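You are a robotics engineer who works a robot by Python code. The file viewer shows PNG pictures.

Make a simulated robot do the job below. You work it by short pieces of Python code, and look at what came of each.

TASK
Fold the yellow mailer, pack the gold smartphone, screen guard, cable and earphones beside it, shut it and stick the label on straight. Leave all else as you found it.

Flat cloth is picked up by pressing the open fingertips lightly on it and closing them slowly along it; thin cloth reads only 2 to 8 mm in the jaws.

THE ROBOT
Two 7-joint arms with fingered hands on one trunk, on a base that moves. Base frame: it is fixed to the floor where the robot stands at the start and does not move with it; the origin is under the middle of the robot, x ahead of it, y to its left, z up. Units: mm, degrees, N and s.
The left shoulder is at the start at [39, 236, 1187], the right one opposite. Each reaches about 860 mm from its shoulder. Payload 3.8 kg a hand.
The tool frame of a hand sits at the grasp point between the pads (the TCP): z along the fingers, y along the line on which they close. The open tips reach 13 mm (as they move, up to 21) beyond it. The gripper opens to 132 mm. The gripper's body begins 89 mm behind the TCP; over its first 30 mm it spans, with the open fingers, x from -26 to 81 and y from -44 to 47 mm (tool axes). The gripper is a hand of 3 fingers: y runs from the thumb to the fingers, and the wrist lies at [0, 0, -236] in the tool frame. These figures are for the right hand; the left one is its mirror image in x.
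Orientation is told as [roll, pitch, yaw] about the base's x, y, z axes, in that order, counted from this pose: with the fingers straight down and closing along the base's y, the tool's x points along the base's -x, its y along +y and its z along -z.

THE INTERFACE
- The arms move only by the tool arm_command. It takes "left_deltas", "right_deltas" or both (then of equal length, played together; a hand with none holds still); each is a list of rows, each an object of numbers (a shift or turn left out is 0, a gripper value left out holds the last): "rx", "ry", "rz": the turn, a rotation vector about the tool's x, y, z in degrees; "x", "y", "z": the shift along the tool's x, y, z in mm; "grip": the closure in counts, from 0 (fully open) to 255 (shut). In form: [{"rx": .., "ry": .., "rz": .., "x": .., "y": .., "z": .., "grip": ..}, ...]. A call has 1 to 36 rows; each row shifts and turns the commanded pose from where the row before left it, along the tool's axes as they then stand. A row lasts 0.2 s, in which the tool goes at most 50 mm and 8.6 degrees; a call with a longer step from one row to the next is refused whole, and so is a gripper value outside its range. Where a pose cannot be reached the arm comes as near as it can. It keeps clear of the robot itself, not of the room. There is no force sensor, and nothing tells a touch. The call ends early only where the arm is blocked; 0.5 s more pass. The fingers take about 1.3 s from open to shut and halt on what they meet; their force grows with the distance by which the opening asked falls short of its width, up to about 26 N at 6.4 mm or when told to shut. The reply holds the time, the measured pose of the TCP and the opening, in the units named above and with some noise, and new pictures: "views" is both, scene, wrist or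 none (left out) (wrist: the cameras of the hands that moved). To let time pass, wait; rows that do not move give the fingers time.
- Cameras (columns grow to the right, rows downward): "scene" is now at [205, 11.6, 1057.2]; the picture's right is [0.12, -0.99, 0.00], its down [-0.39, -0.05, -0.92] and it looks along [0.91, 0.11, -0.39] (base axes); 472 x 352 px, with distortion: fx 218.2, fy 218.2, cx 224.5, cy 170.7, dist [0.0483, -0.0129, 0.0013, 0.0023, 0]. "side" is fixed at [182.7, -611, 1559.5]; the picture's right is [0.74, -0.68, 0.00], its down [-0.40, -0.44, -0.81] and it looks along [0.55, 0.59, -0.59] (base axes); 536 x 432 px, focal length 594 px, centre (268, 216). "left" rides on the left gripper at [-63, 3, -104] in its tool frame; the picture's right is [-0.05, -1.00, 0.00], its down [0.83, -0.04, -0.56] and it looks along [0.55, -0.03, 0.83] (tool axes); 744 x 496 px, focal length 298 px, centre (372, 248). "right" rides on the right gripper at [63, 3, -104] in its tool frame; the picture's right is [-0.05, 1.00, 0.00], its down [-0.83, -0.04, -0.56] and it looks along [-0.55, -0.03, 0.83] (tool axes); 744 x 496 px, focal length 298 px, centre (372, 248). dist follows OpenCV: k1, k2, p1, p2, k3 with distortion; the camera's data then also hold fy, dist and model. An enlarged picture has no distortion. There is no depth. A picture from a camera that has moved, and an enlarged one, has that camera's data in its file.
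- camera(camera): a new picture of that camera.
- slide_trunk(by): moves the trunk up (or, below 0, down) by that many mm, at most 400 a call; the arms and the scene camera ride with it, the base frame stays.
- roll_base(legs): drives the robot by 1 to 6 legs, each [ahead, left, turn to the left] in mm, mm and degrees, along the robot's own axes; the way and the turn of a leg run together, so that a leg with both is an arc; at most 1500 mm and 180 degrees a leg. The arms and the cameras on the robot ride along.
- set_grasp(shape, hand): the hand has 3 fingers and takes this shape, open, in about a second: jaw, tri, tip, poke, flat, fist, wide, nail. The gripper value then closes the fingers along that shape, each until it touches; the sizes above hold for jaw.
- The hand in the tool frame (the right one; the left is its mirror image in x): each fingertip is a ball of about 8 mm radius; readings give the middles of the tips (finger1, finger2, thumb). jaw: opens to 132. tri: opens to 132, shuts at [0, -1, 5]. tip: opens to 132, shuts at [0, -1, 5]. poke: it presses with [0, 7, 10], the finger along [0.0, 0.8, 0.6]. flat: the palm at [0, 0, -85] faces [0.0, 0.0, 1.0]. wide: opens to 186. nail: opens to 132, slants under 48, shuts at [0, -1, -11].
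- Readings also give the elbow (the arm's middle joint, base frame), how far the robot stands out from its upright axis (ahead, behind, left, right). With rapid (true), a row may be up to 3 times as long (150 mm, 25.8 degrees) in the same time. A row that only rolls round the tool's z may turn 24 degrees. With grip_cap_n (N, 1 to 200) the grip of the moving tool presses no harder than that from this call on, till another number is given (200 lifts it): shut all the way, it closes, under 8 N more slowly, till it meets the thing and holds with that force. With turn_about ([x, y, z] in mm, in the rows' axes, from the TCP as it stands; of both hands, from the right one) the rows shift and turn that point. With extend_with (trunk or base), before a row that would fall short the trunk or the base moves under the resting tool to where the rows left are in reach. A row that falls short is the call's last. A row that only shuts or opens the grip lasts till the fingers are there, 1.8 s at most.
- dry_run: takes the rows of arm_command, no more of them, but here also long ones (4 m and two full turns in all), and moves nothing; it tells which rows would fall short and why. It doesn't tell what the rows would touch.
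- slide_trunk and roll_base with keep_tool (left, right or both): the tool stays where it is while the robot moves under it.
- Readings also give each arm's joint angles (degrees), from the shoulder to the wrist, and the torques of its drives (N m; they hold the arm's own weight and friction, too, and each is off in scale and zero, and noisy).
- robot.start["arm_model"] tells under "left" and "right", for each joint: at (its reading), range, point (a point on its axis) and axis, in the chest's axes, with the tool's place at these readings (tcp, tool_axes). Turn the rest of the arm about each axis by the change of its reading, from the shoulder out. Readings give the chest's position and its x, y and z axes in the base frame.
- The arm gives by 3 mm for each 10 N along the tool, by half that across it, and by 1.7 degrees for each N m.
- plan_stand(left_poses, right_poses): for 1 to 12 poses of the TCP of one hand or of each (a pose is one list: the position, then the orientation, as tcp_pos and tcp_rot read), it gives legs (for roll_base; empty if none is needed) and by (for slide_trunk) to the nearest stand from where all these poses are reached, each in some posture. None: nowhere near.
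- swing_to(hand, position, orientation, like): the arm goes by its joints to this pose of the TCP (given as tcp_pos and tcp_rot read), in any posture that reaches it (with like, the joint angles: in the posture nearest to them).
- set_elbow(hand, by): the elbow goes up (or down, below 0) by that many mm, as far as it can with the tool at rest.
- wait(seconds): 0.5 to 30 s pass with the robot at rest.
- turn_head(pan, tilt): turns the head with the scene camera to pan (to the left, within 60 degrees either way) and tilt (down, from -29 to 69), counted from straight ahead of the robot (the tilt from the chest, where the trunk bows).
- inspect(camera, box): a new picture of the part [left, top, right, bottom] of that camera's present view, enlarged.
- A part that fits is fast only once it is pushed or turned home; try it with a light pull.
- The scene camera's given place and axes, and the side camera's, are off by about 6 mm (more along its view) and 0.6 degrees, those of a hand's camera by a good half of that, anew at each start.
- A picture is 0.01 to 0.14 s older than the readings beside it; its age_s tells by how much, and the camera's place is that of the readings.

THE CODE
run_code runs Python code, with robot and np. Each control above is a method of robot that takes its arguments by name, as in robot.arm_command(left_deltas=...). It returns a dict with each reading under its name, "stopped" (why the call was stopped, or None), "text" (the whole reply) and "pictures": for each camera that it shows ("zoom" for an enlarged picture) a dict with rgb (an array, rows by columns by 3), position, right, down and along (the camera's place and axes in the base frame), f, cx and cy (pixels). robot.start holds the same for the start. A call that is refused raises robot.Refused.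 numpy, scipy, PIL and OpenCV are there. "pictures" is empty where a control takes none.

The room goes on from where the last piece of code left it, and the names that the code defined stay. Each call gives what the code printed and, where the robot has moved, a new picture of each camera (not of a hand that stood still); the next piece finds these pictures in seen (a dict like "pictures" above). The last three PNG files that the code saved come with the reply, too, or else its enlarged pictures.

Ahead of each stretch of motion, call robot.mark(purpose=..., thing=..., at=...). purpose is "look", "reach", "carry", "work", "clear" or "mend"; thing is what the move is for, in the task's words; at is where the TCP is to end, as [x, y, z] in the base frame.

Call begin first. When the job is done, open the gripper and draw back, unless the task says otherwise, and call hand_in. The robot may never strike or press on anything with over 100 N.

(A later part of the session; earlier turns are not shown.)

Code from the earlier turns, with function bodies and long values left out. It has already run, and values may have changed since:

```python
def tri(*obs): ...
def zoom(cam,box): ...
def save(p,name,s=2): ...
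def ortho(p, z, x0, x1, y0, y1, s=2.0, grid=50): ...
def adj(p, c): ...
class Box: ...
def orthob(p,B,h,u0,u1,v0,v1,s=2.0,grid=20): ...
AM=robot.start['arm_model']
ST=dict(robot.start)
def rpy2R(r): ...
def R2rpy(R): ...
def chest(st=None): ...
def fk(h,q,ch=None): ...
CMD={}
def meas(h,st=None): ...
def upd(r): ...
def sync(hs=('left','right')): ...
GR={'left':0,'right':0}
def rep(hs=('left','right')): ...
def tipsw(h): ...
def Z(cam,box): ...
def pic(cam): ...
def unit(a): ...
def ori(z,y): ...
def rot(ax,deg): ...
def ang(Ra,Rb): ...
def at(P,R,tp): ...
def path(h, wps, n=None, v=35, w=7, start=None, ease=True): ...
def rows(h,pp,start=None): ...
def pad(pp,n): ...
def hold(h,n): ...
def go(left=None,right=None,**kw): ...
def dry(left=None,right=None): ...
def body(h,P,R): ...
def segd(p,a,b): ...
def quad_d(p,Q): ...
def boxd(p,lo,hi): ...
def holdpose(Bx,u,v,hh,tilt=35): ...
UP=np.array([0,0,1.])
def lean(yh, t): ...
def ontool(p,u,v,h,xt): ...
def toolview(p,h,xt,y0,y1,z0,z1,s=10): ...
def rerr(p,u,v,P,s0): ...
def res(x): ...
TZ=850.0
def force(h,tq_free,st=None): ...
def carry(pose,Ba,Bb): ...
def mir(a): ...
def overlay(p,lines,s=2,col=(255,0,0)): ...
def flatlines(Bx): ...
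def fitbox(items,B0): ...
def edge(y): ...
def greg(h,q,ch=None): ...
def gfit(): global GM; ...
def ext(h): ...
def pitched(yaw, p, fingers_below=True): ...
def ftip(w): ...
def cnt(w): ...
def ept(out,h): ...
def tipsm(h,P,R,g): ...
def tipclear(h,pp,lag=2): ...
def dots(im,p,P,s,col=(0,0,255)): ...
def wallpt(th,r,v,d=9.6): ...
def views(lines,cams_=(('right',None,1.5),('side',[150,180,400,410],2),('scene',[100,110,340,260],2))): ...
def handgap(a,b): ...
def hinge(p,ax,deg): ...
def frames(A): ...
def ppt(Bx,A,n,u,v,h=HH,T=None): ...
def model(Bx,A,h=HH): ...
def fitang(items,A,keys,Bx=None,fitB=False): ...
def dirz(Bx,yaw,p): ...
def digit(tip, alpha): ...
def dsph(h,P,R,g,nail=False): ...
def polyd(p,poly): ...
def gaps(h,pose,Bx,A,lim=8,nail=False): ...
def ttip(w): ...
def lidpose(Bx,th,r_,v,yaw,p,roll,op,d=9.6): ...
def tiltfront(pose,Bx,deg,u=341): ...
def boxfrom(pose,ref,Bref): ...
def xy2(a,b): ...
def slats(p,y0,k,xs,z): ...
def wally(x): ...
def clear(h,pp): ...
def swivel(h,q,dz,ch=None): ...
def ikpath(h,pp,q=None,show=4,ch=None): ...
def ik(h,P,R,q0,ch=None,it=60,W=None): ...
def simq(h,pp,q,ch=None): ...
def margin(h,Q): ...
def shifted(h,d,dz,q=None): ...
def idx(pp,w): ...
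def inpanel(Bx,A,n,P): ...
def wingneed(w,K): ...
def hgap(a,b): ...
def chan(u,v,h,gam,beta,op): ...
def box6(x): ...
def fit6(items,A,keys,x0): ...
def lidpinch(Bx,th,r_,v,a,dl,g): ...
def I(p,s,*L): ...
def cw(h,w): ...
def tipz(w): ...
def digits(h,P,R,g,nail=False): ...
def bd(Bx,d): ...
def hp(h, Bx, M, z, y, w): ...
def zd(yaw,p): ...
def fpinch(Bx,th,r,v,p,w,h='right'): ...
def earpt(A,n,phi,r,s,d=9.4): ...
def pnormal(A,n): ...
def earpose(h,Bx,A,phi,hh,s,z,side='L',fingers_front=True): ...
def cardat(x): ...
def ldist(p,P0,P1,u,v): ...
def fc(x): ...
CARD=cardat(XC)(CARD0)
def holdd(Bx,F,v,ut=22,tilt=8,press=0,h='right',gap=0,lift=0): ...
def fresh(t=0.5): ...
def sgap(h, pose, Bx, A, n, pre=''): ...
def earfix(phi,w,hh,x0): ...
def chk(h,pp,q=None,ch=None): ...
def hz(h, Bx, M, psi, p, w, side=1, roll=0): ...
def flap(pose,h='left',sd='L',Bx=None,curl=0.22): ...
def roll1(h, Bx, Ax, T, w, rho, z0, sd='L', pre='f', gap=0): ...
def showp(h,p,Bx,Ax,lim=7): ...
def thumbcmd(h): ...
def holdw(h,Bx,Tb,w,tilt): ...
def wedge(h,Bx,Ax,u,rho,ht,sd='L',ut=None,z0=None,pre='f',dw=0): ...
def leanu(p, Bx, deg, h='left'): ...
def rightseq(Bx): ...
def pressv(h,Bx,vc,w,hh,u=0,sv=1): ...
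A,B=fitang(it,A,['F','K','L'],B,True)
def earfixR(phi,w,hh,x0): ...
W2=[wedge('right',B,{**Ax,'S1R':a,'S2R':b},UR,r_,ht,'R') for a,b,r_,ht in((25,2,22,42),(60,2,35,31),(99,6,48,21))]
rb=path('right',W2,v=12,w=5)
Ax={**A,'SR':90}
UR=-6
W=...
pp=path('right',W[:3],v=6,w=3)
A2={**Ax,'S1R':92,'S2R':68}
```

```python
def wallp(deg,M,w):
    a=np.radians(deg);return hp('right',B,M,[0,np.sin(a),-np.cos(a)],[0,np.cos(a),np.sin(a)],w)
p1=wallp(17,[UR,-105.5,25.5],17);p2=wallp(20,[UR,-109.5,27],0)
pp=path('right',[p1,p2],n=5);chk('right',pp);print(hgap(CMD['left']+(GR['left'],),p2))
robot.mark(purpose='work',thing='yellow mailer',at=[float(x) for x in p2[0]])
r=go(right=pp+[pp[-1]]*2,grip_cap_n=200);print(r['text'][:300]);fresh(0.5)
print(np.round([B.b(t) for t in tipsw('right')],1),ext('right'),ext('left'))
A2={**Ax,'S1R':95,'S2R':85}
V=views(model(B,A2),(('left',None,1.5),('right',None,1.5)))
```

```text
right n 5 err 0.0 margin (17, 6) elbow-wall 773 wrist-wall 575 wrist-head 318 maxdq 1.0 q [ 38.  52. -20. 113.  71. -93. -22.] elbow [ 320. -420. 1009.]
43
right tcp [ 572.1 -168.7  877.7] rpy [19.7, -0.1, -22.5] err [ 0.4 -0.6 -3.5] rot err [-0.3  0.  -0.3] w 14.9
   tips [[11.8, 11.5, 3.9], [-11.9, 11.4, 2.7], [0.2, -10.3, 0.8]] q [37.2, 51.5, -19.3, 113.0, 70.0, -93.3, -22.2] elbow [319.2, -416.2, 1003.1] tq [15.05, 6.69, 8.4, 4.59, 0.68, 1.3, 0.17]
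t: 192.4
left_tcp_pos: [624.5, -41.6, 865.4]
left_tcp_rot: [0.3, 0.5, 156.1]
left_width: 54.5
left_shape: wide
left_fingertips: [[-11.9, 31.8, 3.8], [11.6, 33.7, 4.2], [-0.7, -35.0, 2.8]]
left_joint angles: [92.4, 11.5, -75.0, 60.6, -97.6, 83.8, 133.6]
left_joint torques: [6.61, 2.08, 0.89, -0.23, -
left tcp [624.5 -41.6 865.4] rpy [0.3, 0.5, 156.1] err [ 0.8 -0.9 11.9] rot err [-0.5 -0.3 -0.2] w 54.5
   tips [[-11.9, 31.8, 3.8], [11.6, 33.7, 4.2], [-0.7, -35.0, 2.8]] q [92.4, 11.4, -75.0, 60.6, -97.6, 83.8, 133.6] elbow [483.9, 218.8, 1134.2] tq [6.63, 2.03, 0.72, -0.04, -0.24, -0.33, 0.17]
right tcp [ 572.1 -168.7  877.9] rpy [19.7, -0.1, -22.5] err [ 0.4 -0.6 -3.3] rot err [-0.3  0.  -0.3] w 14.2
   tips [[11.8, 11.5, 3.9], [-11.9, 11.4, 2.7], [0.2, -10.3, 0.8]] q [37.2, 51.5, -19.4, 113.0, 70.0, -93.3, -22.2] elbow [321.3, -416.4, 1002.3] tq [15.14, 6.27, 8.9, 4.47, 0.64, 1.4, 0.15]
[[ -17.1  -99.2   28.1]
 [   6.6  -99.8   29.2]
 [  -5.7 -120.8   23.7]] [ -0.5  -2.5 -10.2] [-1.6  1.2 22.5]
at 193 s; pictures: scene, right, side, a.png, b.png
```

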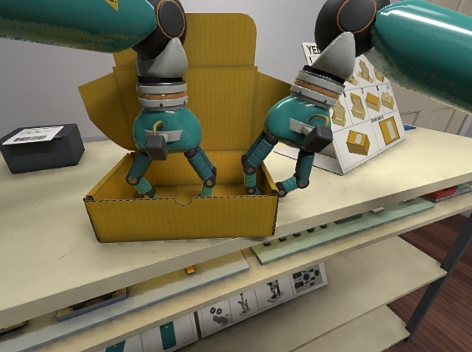

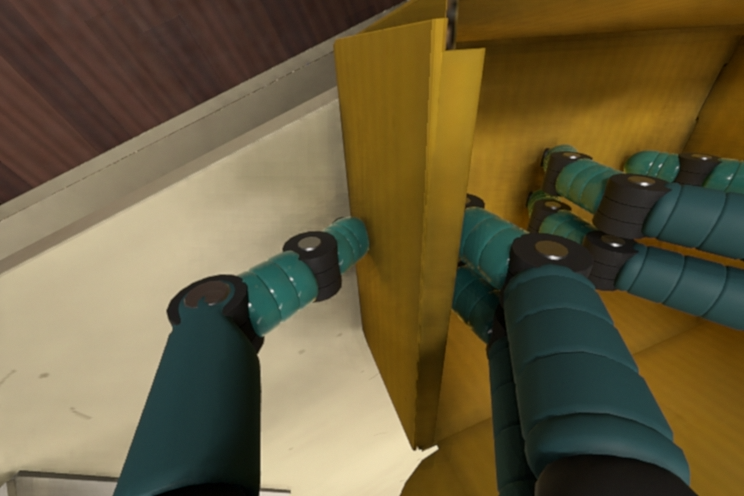

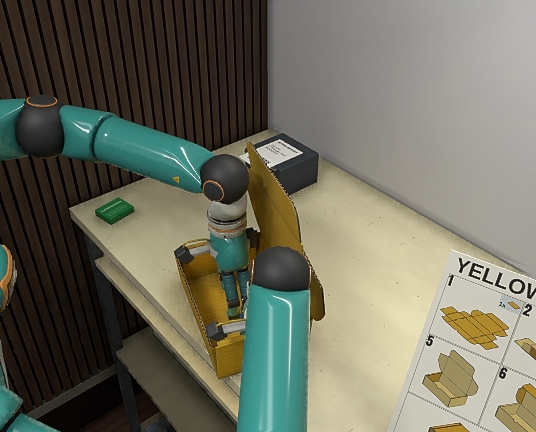

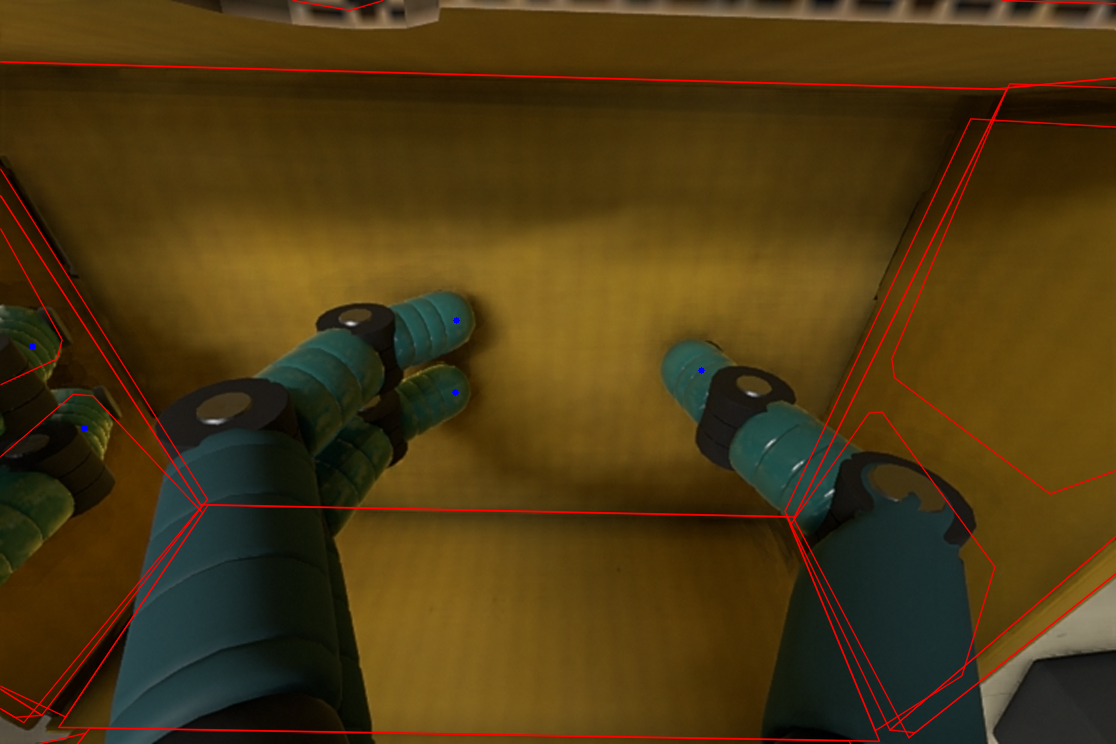

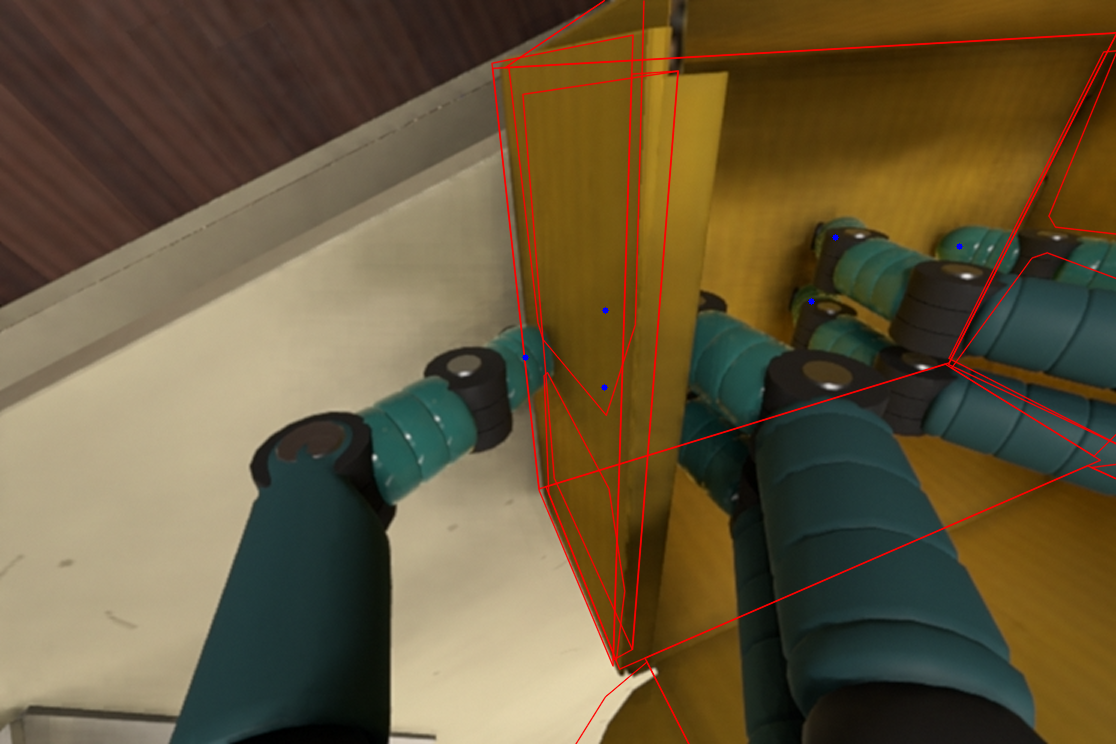

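```python
p3=wallp(10,[UR,-110,20.5],0)
pp=path('right',[p3],n=4);chk('right',pp)
robot.mark(purpose='work',thing='yellow mailer',at=[float(x) for x in p3[0]])
r=go(right=pp);print(r['text'][-600:])
print(np.round([B.b(t) for t in tipsw('right')],1),ext('right'),ext('left'))
V=views([],(('left',[0,60,250,496],3),('right',None,1.5)))
```

```text
right n 4 err 0.0 margin (13, 6) elbow-wall 768 wrist-wall 566 wrist-head 315 maxdq 2.0 q [  44.   50.  -26.  111.   67. -101.  -18.] elbow [ 350. -402. 1016.]
right tcp [ 572.7 -168.9  876.3] rpy [10.4, -0.3, -22.3] err [ 0.9 -1.   1.4] rot err [ 0.3 -0.4 -0.1] w 14.2
   tips [[11.8, 9.9, 3.0], [-11.5, 9.2, 4.0], [0.2, -10.3, 0.8]] q [44.2, 50.0, -26.0, 110.9, 67.2, -100.7, -18.1] elbow [352.1, -402.4, 1019.2] tq [12.18, 4.82, 5.81, 2.1, -0.05, 0.84, 0.18]
e: wide
right_fingertips: [[11.8, 9.9, 3.0], [-11.5, 9.2, 4.0], [0.2, -10.3, 0.8]]
right_joint angles: [44.2, 50.0, -26.0, 110.9, 67.2, -100.7, -18.1]
right_joint torques: [12.18, 4.82, 5.81, 2.1, -0.05, 0.84, 0.18]
right_elbow: [352.1, -402.4, 1019.2]
right joints allow a turn about the tool's z of: [190.0, -160.0]
trunk travel left (down, up): [-471.0, 11.0]
robot x, y, heading: [135.9, 49.4, 0.0]
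stands out: [536.0, 280.0, 310.0, 530.0]
chest position: [125.3, 48.3, 1175.6]
chest axes: [[0.9853, 0.0003, -0.171], [-0.0003, 1.0, -0.0001], [0.171, 0.0002, 0.9853]]
head pan, tilt: [-25.0, 25.9]
[[ -16.5 -101.    25.1]
 [   6.8 -101.6   24.1]
 [  -5.  -121.3   23.7]] [-2.4 -2.9  1.5] [ 0.2  0.3 22.9]
at 194 s; pictures: scene, right, side, b.png
```

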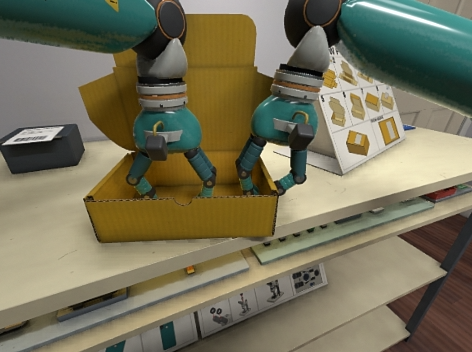

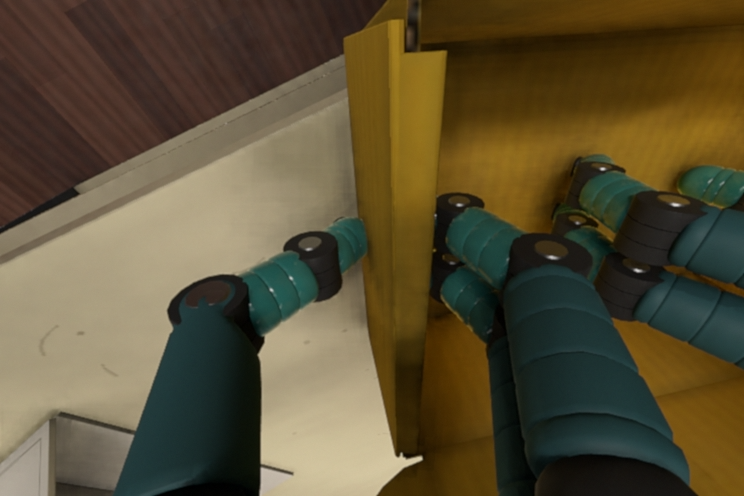

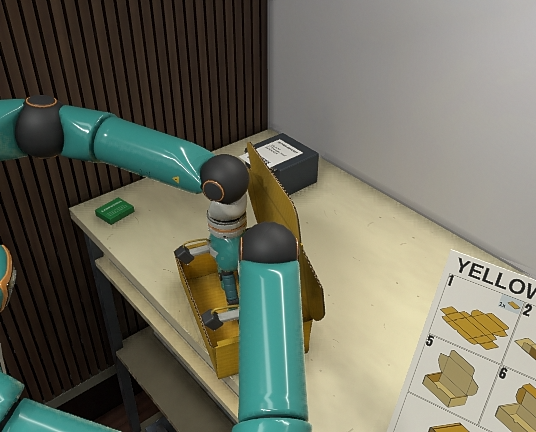

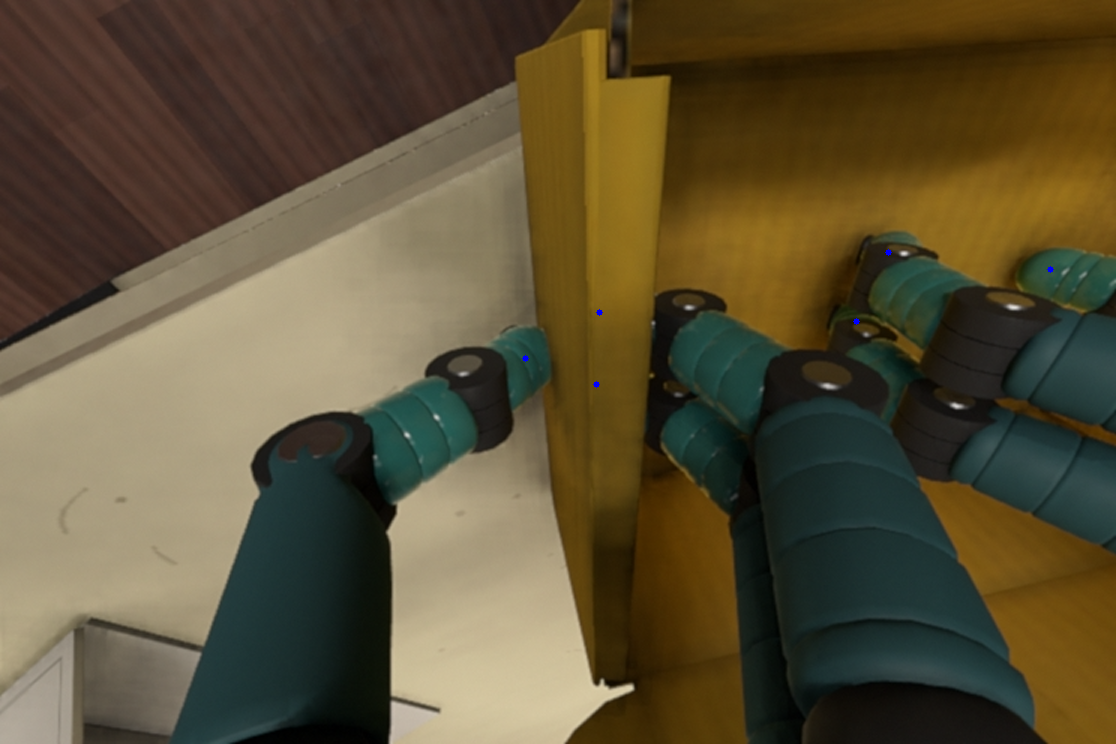

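```python
p4=wallp(9,[UR,-110.5,17],0)
robot.mark(purpose='work',thing='yellow mailer',at=[float(x) for x in p4[0]])
r=go(right=path('right',[p4],n=2));print(ext('right'))
p5=wallp(9,[UR,-109.5,22],27)
r=go(right=path('right',[p5],n=3)+[p5])
print(np.round([B.b(t) for t in tipsw('right')],1),ext('right'),ext('left'))
V=views([],(('left',None,1.5),('right',None,1.5)))
```

```text
right tcp [ 571.5 -167.4  875.3] rpy [9.3, -0.2, -22.3] err [-0.1  0.9  3.9] rot err [ 0.2 -0.3 -0.1] w 14.6
   tips [[11.8, 9.9, 3.0], [-11.5, 9.2, 4.0], [0.2, -10.3, 0.8]] q [46.2, 52.1, -29.7, 110.6, 68.7, -98.8, -16.8] elbow [355.6, -405.3, 1031.1] tq [10.24, 5.4, 4.05, 1.2, -0.3, 0.58, 0.19]
[-2.6 -2.1  7.2]
right tcp [ 571.8 -166.9  875.4] rpy [9.0, -0.2, -22.2] err [-0.2  0.5 -1. ] rot err [-0.1 -0.2 -0. ] w 24.7
   tips [[11.4, 18.9, 5.1], [-12.7, 18.8, 5.0], [-0.1, -21.6, 3.4]] q [46.5, 52.1, -29.8, 110.6, 68.7, -99.1, -16.5] elbow [356.9, -408.2, 1028.3] tq [11.21, 6.26, 5.9, 1.84, 0.0, 0.01, 0.12]
[[ -17.7  -90.4   23.3]
 [   6.4  -90.5   23.4]
 [  -6.3 -130.6   18.7]] [ 0.2 -0.   0.8] [-0.9  0.3 22.7]
at 196 s; pictures: scene, right, side, a.png, b.png
```

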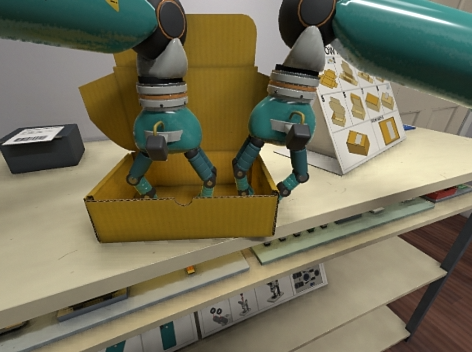

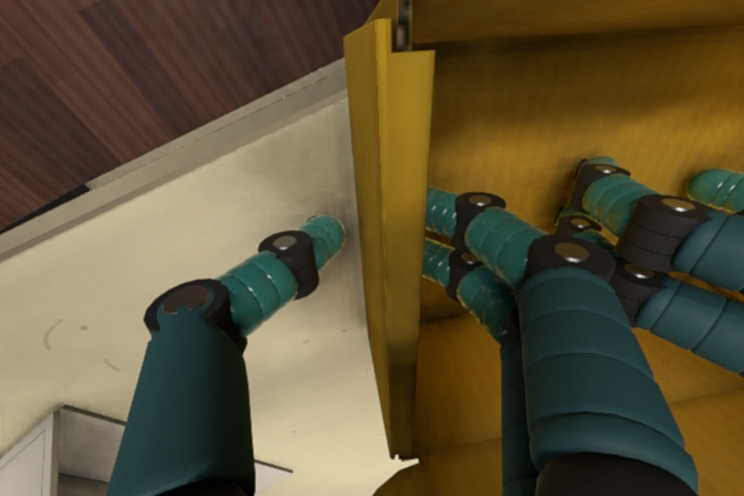

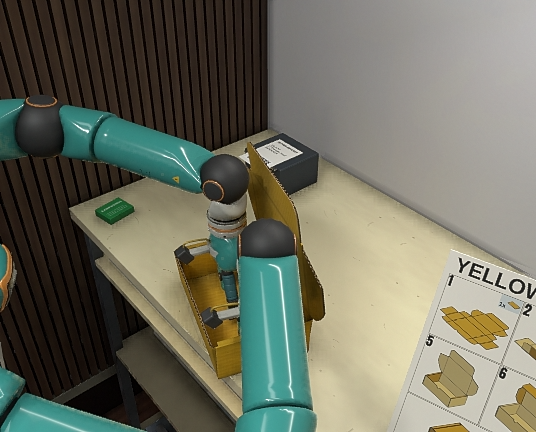

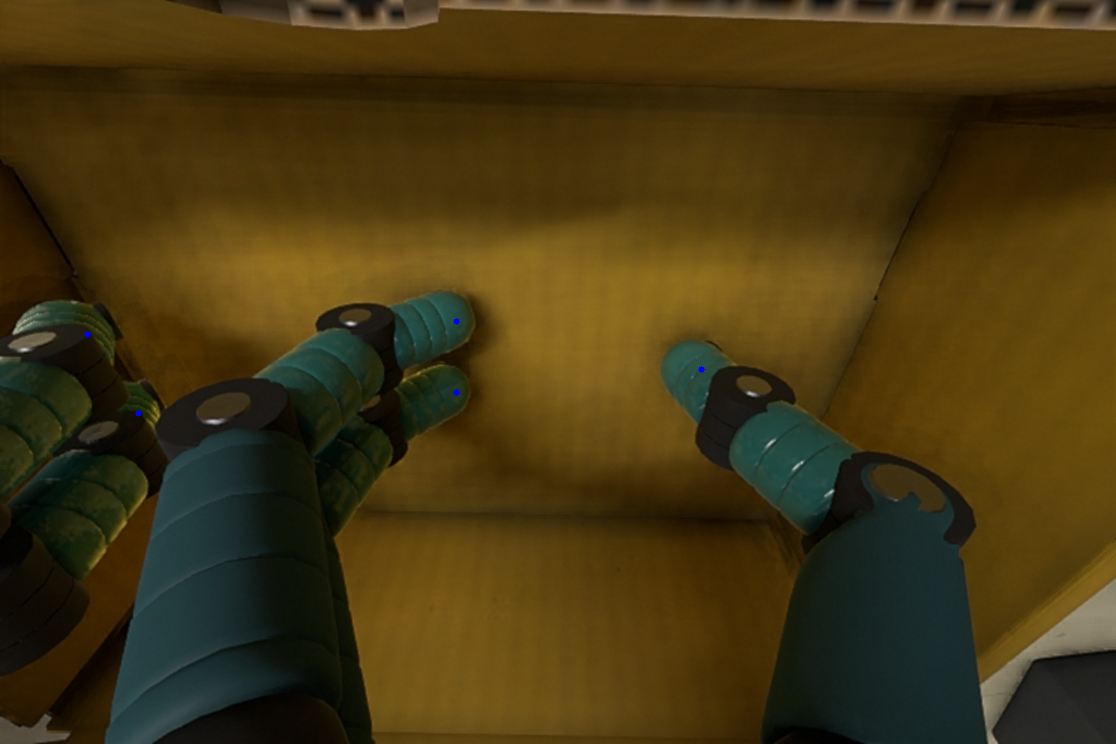

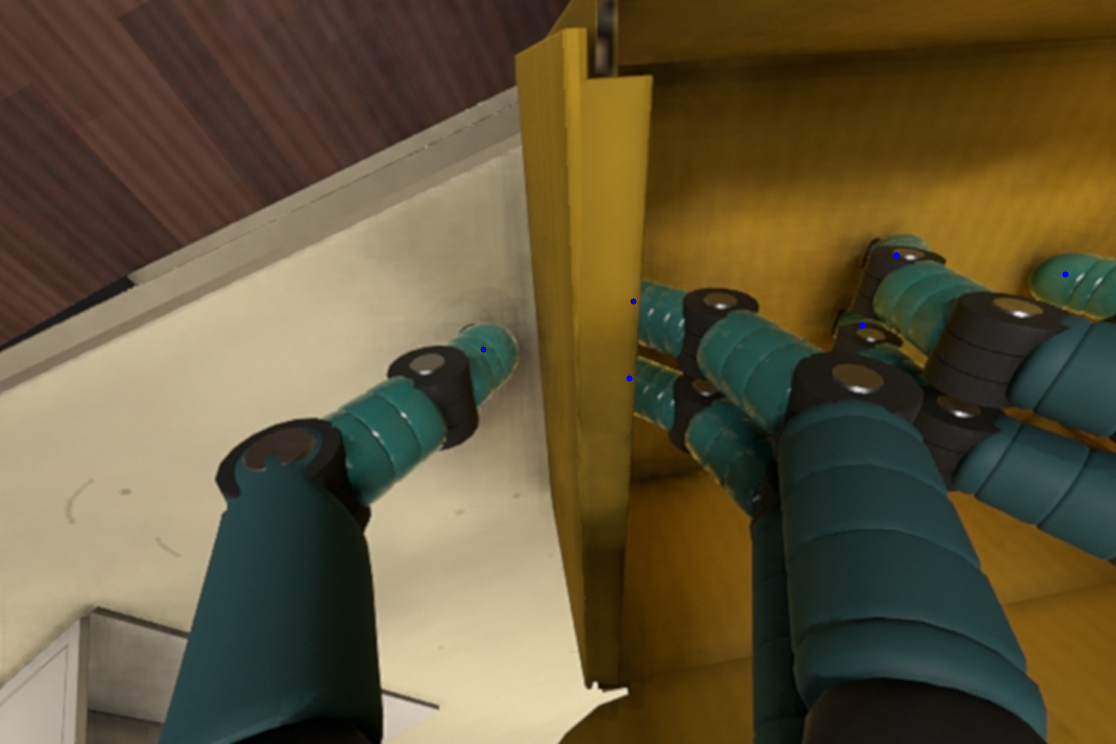

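```python
p=Z('left',[0,60,150,260]);save(p,'a.png',1)
p=Z('left',[0,340,160,496]);save(p,'b.png',1)
p=Z('left',[530,60,680,290]);save(p,'c.png',1)
```

```text
at 196 s; pictures: a.png, b.png, c.png
```

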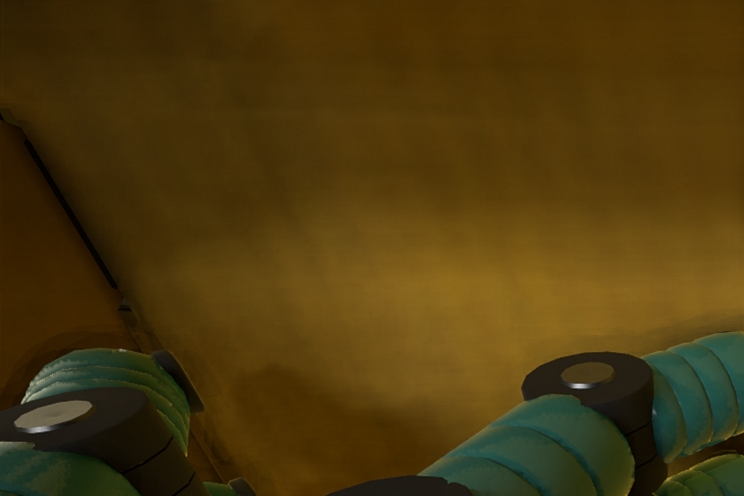

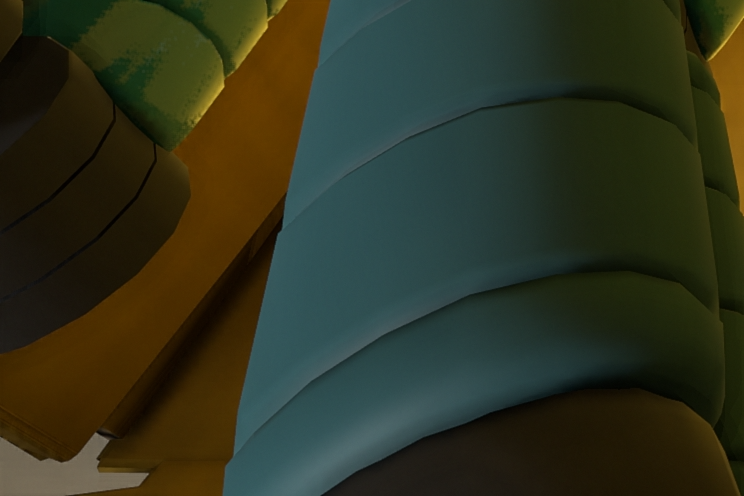

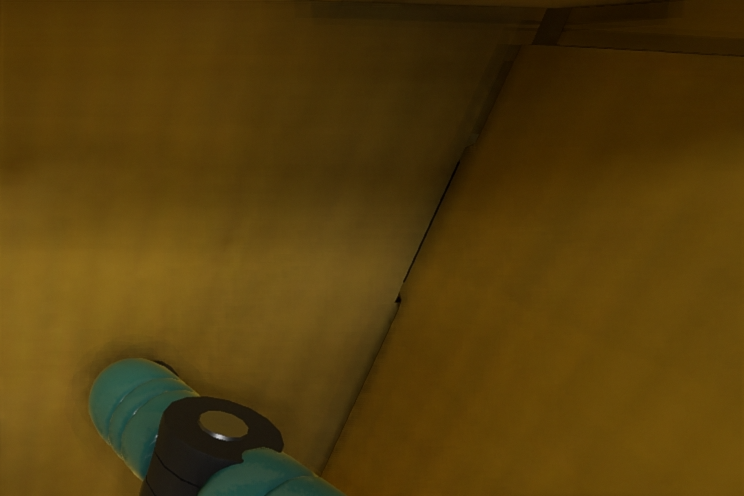

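```python
print({k:v for k,v in robot.start.items() if k not in('pictures','text','arm_model')})
for w in (20,42,50,60,72,85,100,132,150,170):
    J=digits('right',np.zeros(3),np.eye(3),cw('right',w))
    print(w,[np.round(j[1:]).tolist() for j in J[0]],[np.round(j[1:]).tolist() for j in J[2]])
print(robot.start['arm_model']['right'])
```

```text
{'stopped': None, 't': 0.0, 'left_tcp_pos': [563.4, 166.1, 1036.6], 'left_tcp_rot': [-0.1, 0.0, 0.0], 'left_width': 132.0, 'left_shape': 'jaw', 'left_fingertips': [[-12.1, 73.4, 5.1], [11.7, 74.3, 5.0], [0.7, -74.6, 3.4]], 'left_joint angles': [102.0, 49.4, -73.3, 72.4, -81.9, 95.3, -44.7], 'left_joint torques': [17.06, 6.2, 7.49, -0.27, -0.04, 0.03, 0.18], 'left_elbow': [334.6, 356.4, 1242.2], 'right_tcp_pos': [343.8, -143.2, 994.7], 'right_tcp_rot': [-0.1, 0.0, -0.1], 'right_width': 131.9, 'right_shape': 'jaw', 'right_fingertips': [[11.9, 74.1, 5.0], [-12.1, 74.0, 5.4], [-0.4, -75.0, 3.7]], 'right_joint angles': [103.9, 66.5, -79.8, 128.9, 101.7, -81.7, -6.2], 'right_joint torques': [12.01, 2.66, 6.05, -1.77, 0.01, -0.08, 0.14], 'right_elbow': [281.4, -432.8, 1268.5], 'trunk travel left (down, up)': [-467.0, 14.0], 'robot x, y, heading': [-1.5, -2.7, -0.0], 'stands out': [650.0, 280.0, 425.0, 501.0], 'chest position': [-5.0, 1.3, 1172.5], 'chest axes': [[0.9818, 0.0, -0.1901], [0.0, 1.0, 0.0], [0.1901, 0.0, 0.9818]], 'head pan, tilt': [6.8, 23.1]}
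20 [[30.0, -89.0], [49.0, -43.0], [29.0, -16.0], [18.0, 4.0]] [[-30.0, -89.0], [-49.0, -43.0], [-29.0, -16.0], [-18.0, 4.0]]
42 [[30.0, -89.0], [55.0, -46.0], [40.0, -16.0], [30.0, 4.0]] [[-30.0, -89.0], [-55.0, -46.0], [-40.0, -16.0], [-30.0, 4.0]]
50 [[30.0, -89.0], [57.0, -47.0], [44.0, -16.0], [34.0, 4.0]] [[-30.0, -89.0], [-57.0, -47.0], [-44.0, -16.0], [-34.0, 4.0]]
60 [[30.0, -89.0], [59.0, -49.0], [49.0, -16.0], [38.0, 4.0]] [[-30.0, -89.0], [-59.0, -49.0], [-49.0, -16.0], [-38.0, 4.0]]
72 [[30.0, -89.0], [60.0, -50.0], [54.0, -16.0], [44.0, 4.0]] [[-30.0, -89.0], [-60.0, -50.0], [-54.0, -16.0], [-44.0, 4.0]]
85 [[30.0, -89.0], [62.0, -51.0], [60.0, -17.0], [51.0, 4.0]] [[-30.0, -89.0], [-62.0, -51.0], [-60.0, -17.0], [-51.0, 4.0]]
100 [[30.0, -89.0], [62.0, -51.0], [66.0, -17.0], [58.0, 4.0]] [[-30.0, -89.0], [-62.0, -51.0], [-66.0, -17.0], [-58.0, 4.0]]
132 [[30.0, -89.0], [61.0, -50.0], [73.0, -18.0], [74.0, 4.0]] [[-30.0, -89.0], [-61.0, -50.0], [-73.0, -18.0], [-74.0, 4.0]]
150 [[30.0, -89.0], [65.0, -54.0], [78.0, -22.0], [84.0, 0.0]] [[-30.0, -89.0], [-65.0, -54.0], [-78.0, -22.0], [-84.0, 0.0]]
170 [[30.0, -89.0], [69.0, -58.0], [84.0, -28.0], [94.0, -7.0]] [[-30.0, -89.0], [-69.0, -58.0], [-84.0, -28.0], [-94.0, -7.0]]
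{'at': [103.89, 66.54, -79.78, 128.93, 101.67, -81.69, -6.16], 'range': [[-66.0, 170.0], [-23.0, 147.0], [-147.0, 147.0], [2.0, 144.0], [-164.0, 164.0], [-115.0, 115.0], [-172.0, 172.0]], 'point': [[20.0, -173.9, 0.0], [39.8, -235.4, 24.2], [101.0, -301.1, 60.3], [263.9, -433.0, 148.9], [303.8, -341.7, 148.7], [330.8, -142.6, 124.3], [341.3, -142.6, 70.3]], 'axis': [[0.0, -0.9553, 0.2955], [0.24, -0.2869, -0.9274], [0.6324, -0.6786, 0.3736], [-0.3669, 0.1624, 0.916], [0.1334, 0.9837, -0.121], [0.9758, -0.109, 0.1894], [0.1906, 0.0005, -0.9817]], 'slides': [False, False, False, False, False, False, False], 'tcp': [375.8, -142.5, -107.8], 'tool_axes': [[-0.9817, 0.0017, -0.1906], [0.0016, 1.0, 0.0008], [0.1906, 0.0005, -0.9817]]}
at 196 s; pictures: none, as the robot has not moved
```

```python
for pose in ([950,-405,858,0,0,0],[950,-405,858,0,0,90],[950,-405,858,0,0,180],[950,-405,858,0,-20,0],[860,-835,858,0,0,0]):
    try:
        r=robot.plan_stand(right_poses=[pose]);print(pose,r['text'][:400])
    except Exception as e: print(pose,e)
for pose in ([820,300,862,0,0,0],[610,320,862,0,0,0]):
    r=robot.plan_stand(left_poses=[pose]);print(pose,r['text'][:400])
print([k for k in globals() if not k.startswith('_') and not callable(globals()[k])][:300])
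p=robot.start['pictures']['scene'];save(p,'a.png',2);save(robot.start['pictures']['side'],'b.png',2)
```

```text
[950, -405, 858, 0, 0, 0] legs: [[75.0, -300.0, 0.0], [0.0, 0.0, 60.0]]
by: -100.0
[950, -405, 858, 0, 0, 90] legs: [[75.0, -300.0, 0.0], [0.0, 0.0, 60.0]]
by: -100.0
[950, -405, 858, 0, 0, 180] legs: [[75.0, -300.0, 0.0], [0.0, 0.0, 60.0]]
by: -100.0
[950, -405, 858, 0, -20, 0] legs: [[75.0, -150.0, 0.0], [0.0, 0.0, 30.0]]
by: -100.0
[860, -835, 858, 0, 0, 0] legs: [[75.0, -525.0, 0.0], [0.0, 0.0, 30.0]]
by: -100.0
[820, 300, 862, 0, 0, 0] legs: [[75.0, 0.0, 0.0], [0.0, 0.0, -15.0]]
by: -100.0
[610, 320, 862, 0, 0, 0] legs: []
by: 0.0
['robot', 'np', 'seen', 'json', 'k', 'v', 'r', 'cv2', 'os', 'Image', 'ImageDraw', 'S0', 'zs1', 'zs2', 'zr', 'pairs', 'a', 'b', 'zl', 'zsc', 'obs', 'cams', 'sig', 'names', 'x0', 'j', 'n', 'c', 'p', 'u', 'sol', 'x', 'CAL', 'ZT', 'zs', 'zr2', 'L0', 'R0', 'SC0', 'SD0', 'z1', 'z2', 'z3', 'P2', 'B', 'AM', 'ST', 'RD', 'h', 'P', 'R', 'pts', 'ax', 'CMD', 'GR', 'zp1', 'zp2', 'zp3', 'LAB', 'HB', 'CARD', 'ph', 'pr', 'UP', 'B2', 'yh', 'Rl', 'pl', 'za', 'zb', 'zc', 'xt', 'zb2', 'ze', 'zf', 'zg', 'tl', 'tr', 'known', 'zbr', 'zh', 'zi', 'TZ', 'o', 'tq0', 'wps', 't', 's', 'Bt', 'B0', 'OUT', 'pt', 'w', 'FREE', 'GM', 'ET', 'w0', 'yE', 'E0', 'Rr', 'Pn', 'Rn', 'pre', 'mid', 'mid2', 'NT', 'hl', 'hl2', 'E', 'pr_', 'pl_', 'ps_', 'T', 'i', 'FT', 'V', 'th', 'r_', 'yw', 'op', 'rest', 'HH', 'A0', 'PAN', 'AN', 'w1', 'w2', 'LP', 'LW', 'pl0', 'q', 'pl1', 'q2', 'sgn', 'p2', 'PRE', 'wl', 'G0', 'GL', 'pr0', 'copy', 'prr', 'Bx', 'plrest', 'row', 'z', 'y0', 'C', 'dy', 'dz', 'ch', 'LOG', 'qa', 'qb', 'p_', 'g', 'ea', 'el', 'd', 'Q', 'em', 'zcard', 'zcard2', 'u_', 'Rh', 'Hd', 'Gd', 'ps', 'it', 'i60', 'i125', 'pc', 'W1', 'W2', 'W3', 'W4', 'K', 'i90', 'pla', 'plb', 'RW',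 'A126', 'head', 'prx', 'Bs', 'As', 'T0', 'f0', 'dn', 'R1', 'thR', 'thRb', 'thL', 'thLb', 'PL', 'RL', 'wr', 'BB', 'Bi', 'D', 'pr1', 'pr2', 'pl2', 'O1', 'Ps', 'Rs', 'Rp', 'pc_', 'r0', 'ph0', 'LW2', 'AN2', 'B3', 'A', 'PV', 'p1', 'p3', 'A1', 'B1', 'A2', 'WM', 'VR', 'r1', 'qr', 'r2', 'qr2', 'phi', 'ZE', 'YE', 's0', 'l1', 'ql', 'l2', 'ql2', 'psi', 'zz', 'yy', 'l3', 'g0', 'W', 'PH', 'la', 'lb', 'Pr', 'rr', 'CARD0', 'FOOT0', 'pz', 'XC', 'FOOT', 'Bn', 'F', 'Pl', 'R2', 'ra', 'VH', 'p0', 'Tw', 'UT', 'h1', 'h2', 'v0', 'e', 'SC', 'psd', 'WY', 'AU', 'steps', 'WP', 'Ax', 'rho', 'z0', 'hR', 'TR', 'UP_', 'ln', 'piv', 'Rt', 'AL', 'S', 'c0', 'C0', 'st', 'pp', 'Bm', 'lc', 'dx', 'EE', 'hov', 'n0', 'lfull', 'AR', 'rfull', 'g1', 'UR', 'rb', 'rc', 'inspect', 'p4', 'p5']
at 196 s; pictures: scene, side, a.png, b.png
```

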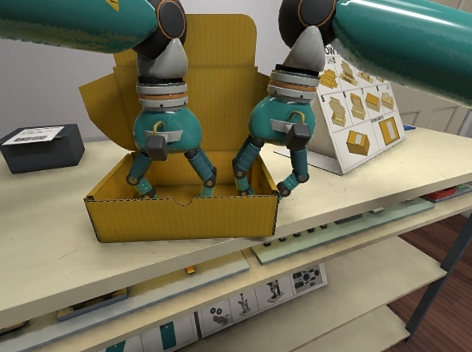

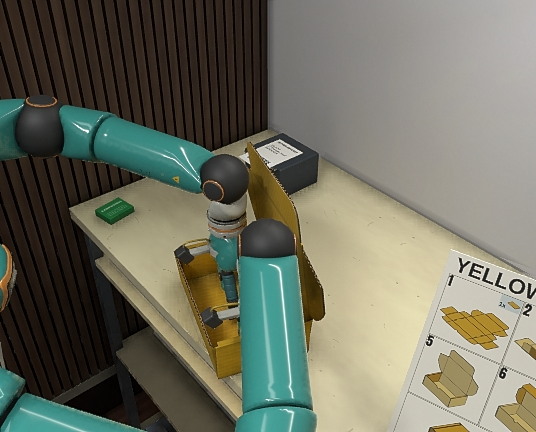

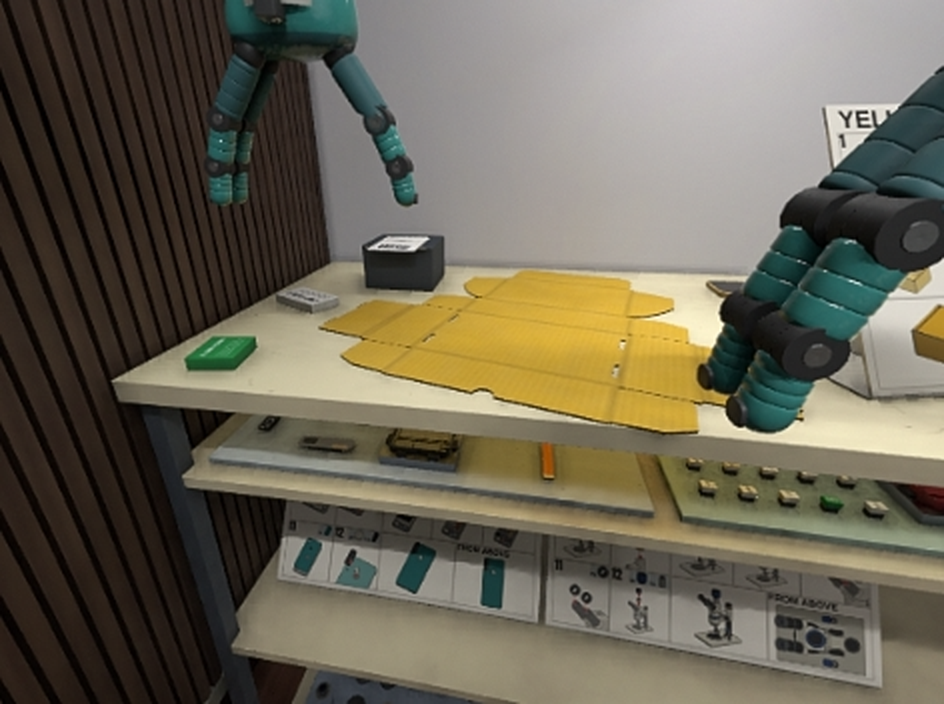

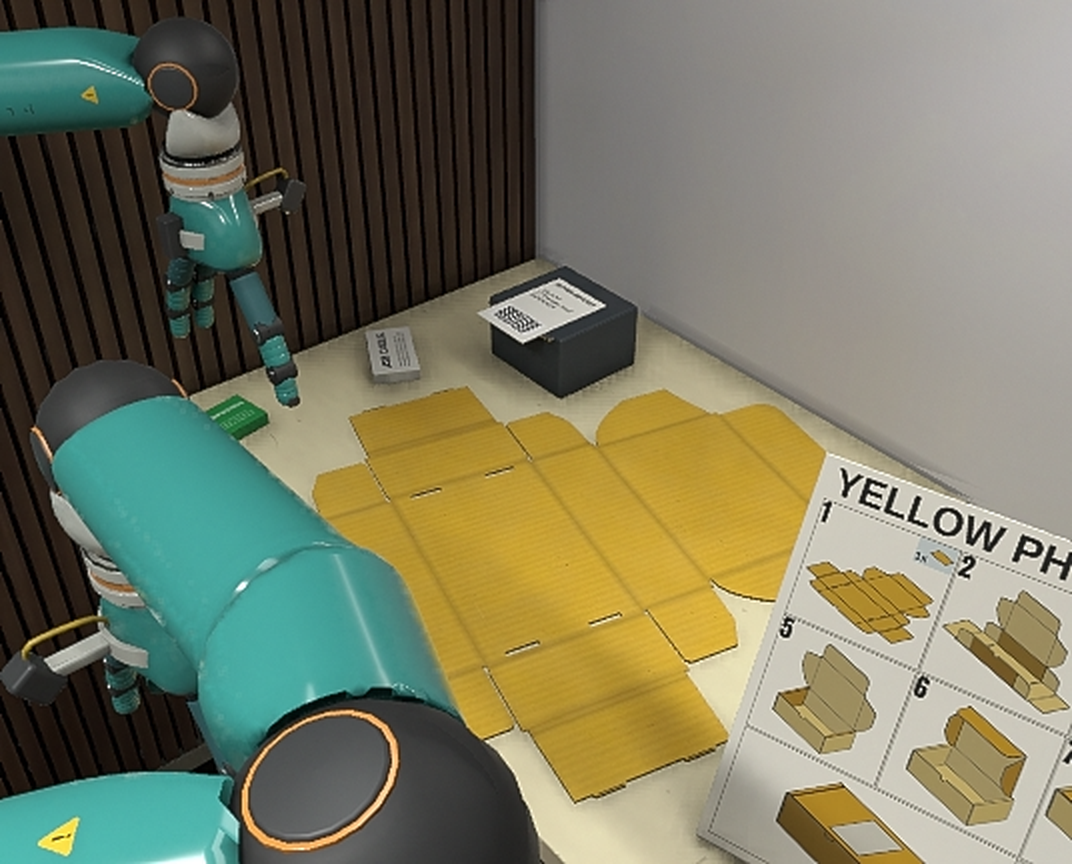

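```python
C0_=np.array(ST['chest axes'],float).T
def chs(x,y,hd,z=1176): 
    Rz=rot(UP,hd);return (np.array([x,y,0])+Rz@np.array([-9,0,z]),Rz@C0_)
def segd(a,b,f,n=8): return min(f(a+(b-a)*t) for t in np.linspace(0,1,n))
def armclear(h,q,ch,card=None):
    p,R,pts,ax=fk(h,q,ch);cd=CARD if card is None else card
    f=lambda c:quad_d(c,cd)
    return min(segd(pts[1],pts[3],f)-58,segd(pts[3],pts[5],f)-50)
def sols(h,P,R,ch,n=30,seed=0):
    rng=np.random.default_rng(seed);lo,hi=np.array(AM[h]['range']).T;out=[]
    for k in range(n):
        q,e,ea,el=ik(h,np.array(P,float),R,lo+(hi-lo)*rng.uniform(0.15,0.85,7),ch)
        if e<1 and ea<0.5: out.append(q)
    return out
T_={'phone':[950,-405,858],'guard':[860,-835,858],'box':[655,-20,862]}
for hd in (30,45,60):
  for y in (-380,-440,-500):
    ch=chs(205,y,hd);o=[]
    for n,P in T_.items():
        S=sols('right',P,rpy2R([0,0,0]),ch,12)
        o.append((n,max([(round(min(armclear('right',q,ch),150)),margin('right',q[None])[0],round(q[3])) for q in S]) if S else None))
    print(hd,y,o)
r=robot.plan_stand(right_poses=[v+[0,0,0] for v in T_.values()]);print(r['text'])
```

```text
30 -380 [('phone', None), ('guard', (57, 35, 53)), ('box', None)]
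30 -440 [('phone', None), ('guard', (65, 35, 64)), ('box', None)]
30 -500 [('phone', None), ('guard', (67, 52, 72)), ('box', None)]
45 -380 [('phone', (49, 3, 56)), ('guard', (57, 32, 60)), ('box', (150, 15, 57))]
45 -440 [('phone', (40, 3, 48)), ('guard', (65, 31, 71)), ('box', None)]
45 -500 [('phone', (19, 3, 34)), ('guard', (67, 32, 79)), ('box', None)]
60 -380 [('phone', (65, 3, 72)), ('guard', (53, 14, 61)), ('box', (150, 5, 80))]
60 -440 [('phone', (64, 3, 68)), ('guard', (62, 11, 74)), ('box', (150, 12, 60))]
60 -500 [('phone', (59, 3, 61)), ('guard', (67, 20, 83)), ('box', (150, 21, 23))]
legs: [[75.0, -450.0, 0.0], [0.0, 0.0, 60.0]]
by: -100.0
at 196 s; pictures: scene, side
```

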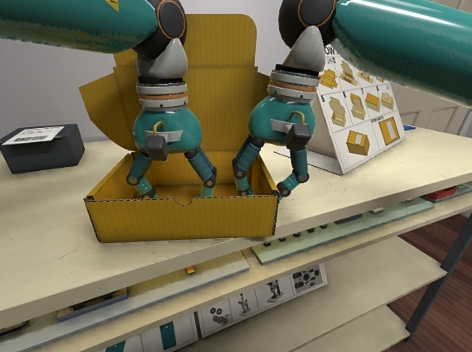

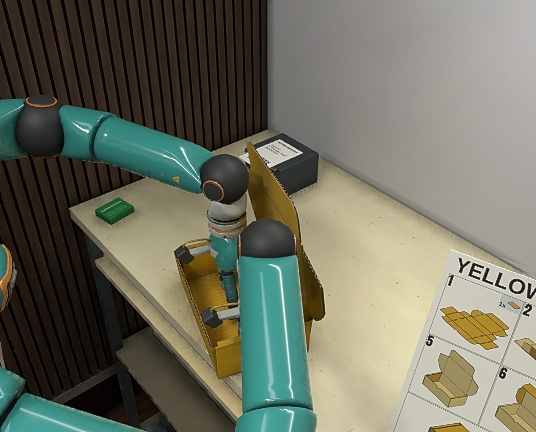

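```python
A={**A,'SR':89.5,'S1R':95,'S2R':85}
Bn=Box(657,-22,-10,TZ)
pin=wallp(9,[UR,-110.5,22],0)
PL,RL=CMD['left']
l1=path('left',[(PL+[0,0,45],RL,GR['left']),(PL+[-8,6,110],RL,GR['left']),(np.array([570,30,1005.]),rot(UP,-5)@RL,GR['left']),(np.array([490,140,1010.]),rot(UP,-15)@RL,GR['left'])],v=38)
ql=chk('left',l1);print([np.round(B.b(p[0])) for p in l1])
end=(*carry(pin,B,Bn),255)
r1=[pin]*5+path('right',[end],v=14,w=3,start=pin)
qr=chk('right',r1);clear('right',r1)
print([hgap(a,b) for a,b in zip(pad(l1,len(r1)),r1)])
```

```text
left n 11 err 0.0 margin (17, 6) elbow-wall -74 wrist-wall 224 wrist-head 279 maxdq 11.0 q [ 91.  52. -61. 121. -83.  97. 141.] elbow [ 457.  434. 1205.]
[array([-6., 27., 26.]), array([-6., 27., 54.]), array([-9., 27., 87.]), array([-17.,  30., 116.]), array([-38.,  43., 138.]), array([-70.,  64., 153.]), array([-99.,  83., 156.]), array([-127.,  100.,  158.]), array([-153.,  116.,  159.]), array([-177.,  131.,  160.]), array([-198.,  144.,  160.])]
right n 11 err 0.0 margin (15, 6) elbow-wall 721 wrist-wall 523 wrist-head 314 maxdq 3.0 q [ 57.  44. -36.  94.  69. -99. -33.] elbow [ 406. -358. 1040.]
right clear {'card': 160, 'printer': 293, 'table': 13, 'wall': 381}
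[25, 32, 42, 47, 66, 95, 123, 147, 172, 198, 222]
at 196 s; pictures: none, as the robot has not moved
```

```python
for tgt,pt_ in (([570,10,1005.],0),([550,0,1005.],0),([560,20,1010.],20),([540,20,1010.],30),([540,20,1010.],-20)):
    Rt=rot([0,1,0],-pt_)@RL
    l1=path('left',[(PL+[0,0,45],RL,GR['left']),(PL+[-8,6,105],RL,GR['left']),(np.array(tgt),Rt,GR['left'])],v=36)
    print(tgt,pt_);ql=chk('left',l1)
    print([hgap(a,b) for a,b in zip(pad(l1,len(r1)),r1)])
```

```text
[570, 10, 1005.0] 0
left n 6 err 0.0 margin (18, 6) elbow-wall 62 wrist-wall 349 wrist-head 301 maxdq 9.0 q [ 99.  28. -67.  88. -88.  97. 147.] elbow [ 493.  297. 1206.]
[25, 34, 43, 51, 71, 86, 82, 78, 75, 75, 74]
[550, 0, 1005.0] 0
left n 7 err 0.0 margin (18, 6) elbow-wall 67 wrist-wall 360 wrist-head 286 maxdq 8.0 q [100.  27. -66.  91. -88.  97. 151.] elbow [ 494.  291. 1205.]
[25, 32, 42, 47, 54, 64, 77, 75, 71, 69, 67]
[560, 20, 1010.0] 20
left n 7 err 0.0 margin (8, 7) elbow-wall 40 wrist-wall 344 wrist-head 229 maxdq 13.0 q [ 102.   33.  -71.  109. -103.   93.  163.] elbow [ 490.  319. 1226.]
[25, 33, 42, 48, 62, 78, 98, 94, 89, 86, 85]
[540, 20, 1010.0] 30
left n 9 err 0.0 margin (3, 7) elbow-wall 52 wrist-wall 347 wrist-head 182 maxdq 14.0 q [  93.   27.  -64.  119. -119.  107.  169.] elbow [ 493.  307. 1168.]
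[25, 32, 42, 46, 51, 59, 70, 82, 91, 90, 90]
[540, 20, 1010.0] -20
left n 7 err 0.0 margin (9, 6) elbow-wall 72 wrist-wall 337 wrist-head 302 maxdq 6.0 q [ 96.  25. -63.  76. -74. 105. 141.] elbow [ 494.  287. 1186.]
[25, 33, 42, 50, 65, 78, 95, 92, 91, 89, 88]
at 196 s; pictures: none, as the robot has not moved
```

```python
l1=path('left',[(PL+[0,0,45],RL,GR['left']),(PL+[-8,6,105],RL,GR['left']),(np.array([570,10,1005.]),RL,GR['left'])],v=36)
robot.mark(purpose='carry',thing='yellow mailer',at=[float(x) for x in end[0]])
r=go(left=l1,right=r1)
V=views(model(Bn,A),(('left',None,1.5),('side',[120,120,400,400],2),('scene',[40,0,340,260],2)))
```

```text
left tcp [ 571.3   10.9 1004.7] rpy [-0.1, 0.1, 156.3] err [ 1.3  0.9 -0.3] rot err [ 0.1 -0.1  0. ] w 54.9
   tips [[-12.3, 35.1, 4.3], [12.0, 34.8, 5.0], [-0.8, -36.7, 4.0]] q [99.5, 28.1, -66.9, 88.1, -87.9, 96.3, 146.9] elbow [493.0, 300.4, 1208.9] tq [15.6, 5.53, 8.01, 0.31, -0.01, 0.03, 0.19]
right tcp [ 632.4 -131.9  874.3] rpy [9.0, -0.1, -10.1] err [ 0.6 -1.4 -2.1] rot err [-0.  -0.1 -0.1] w 7.1
   tips [[12.4, 11.0, 4.7], [-12.1, 10.6, 5.0], [0.3, -8.9, 3.0]] q [57.2, 44.4, -35.6, 93.9, 68.4, -98.3, -32.7] elbow [406.0, -355.0, 1040.3] tq [13.22, 6.3, 5.91, 2.56, 0.07, 0.05, 0.16]
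at 199 s; pictures: scene, right, left, side, a.png, b.png, c.png
```

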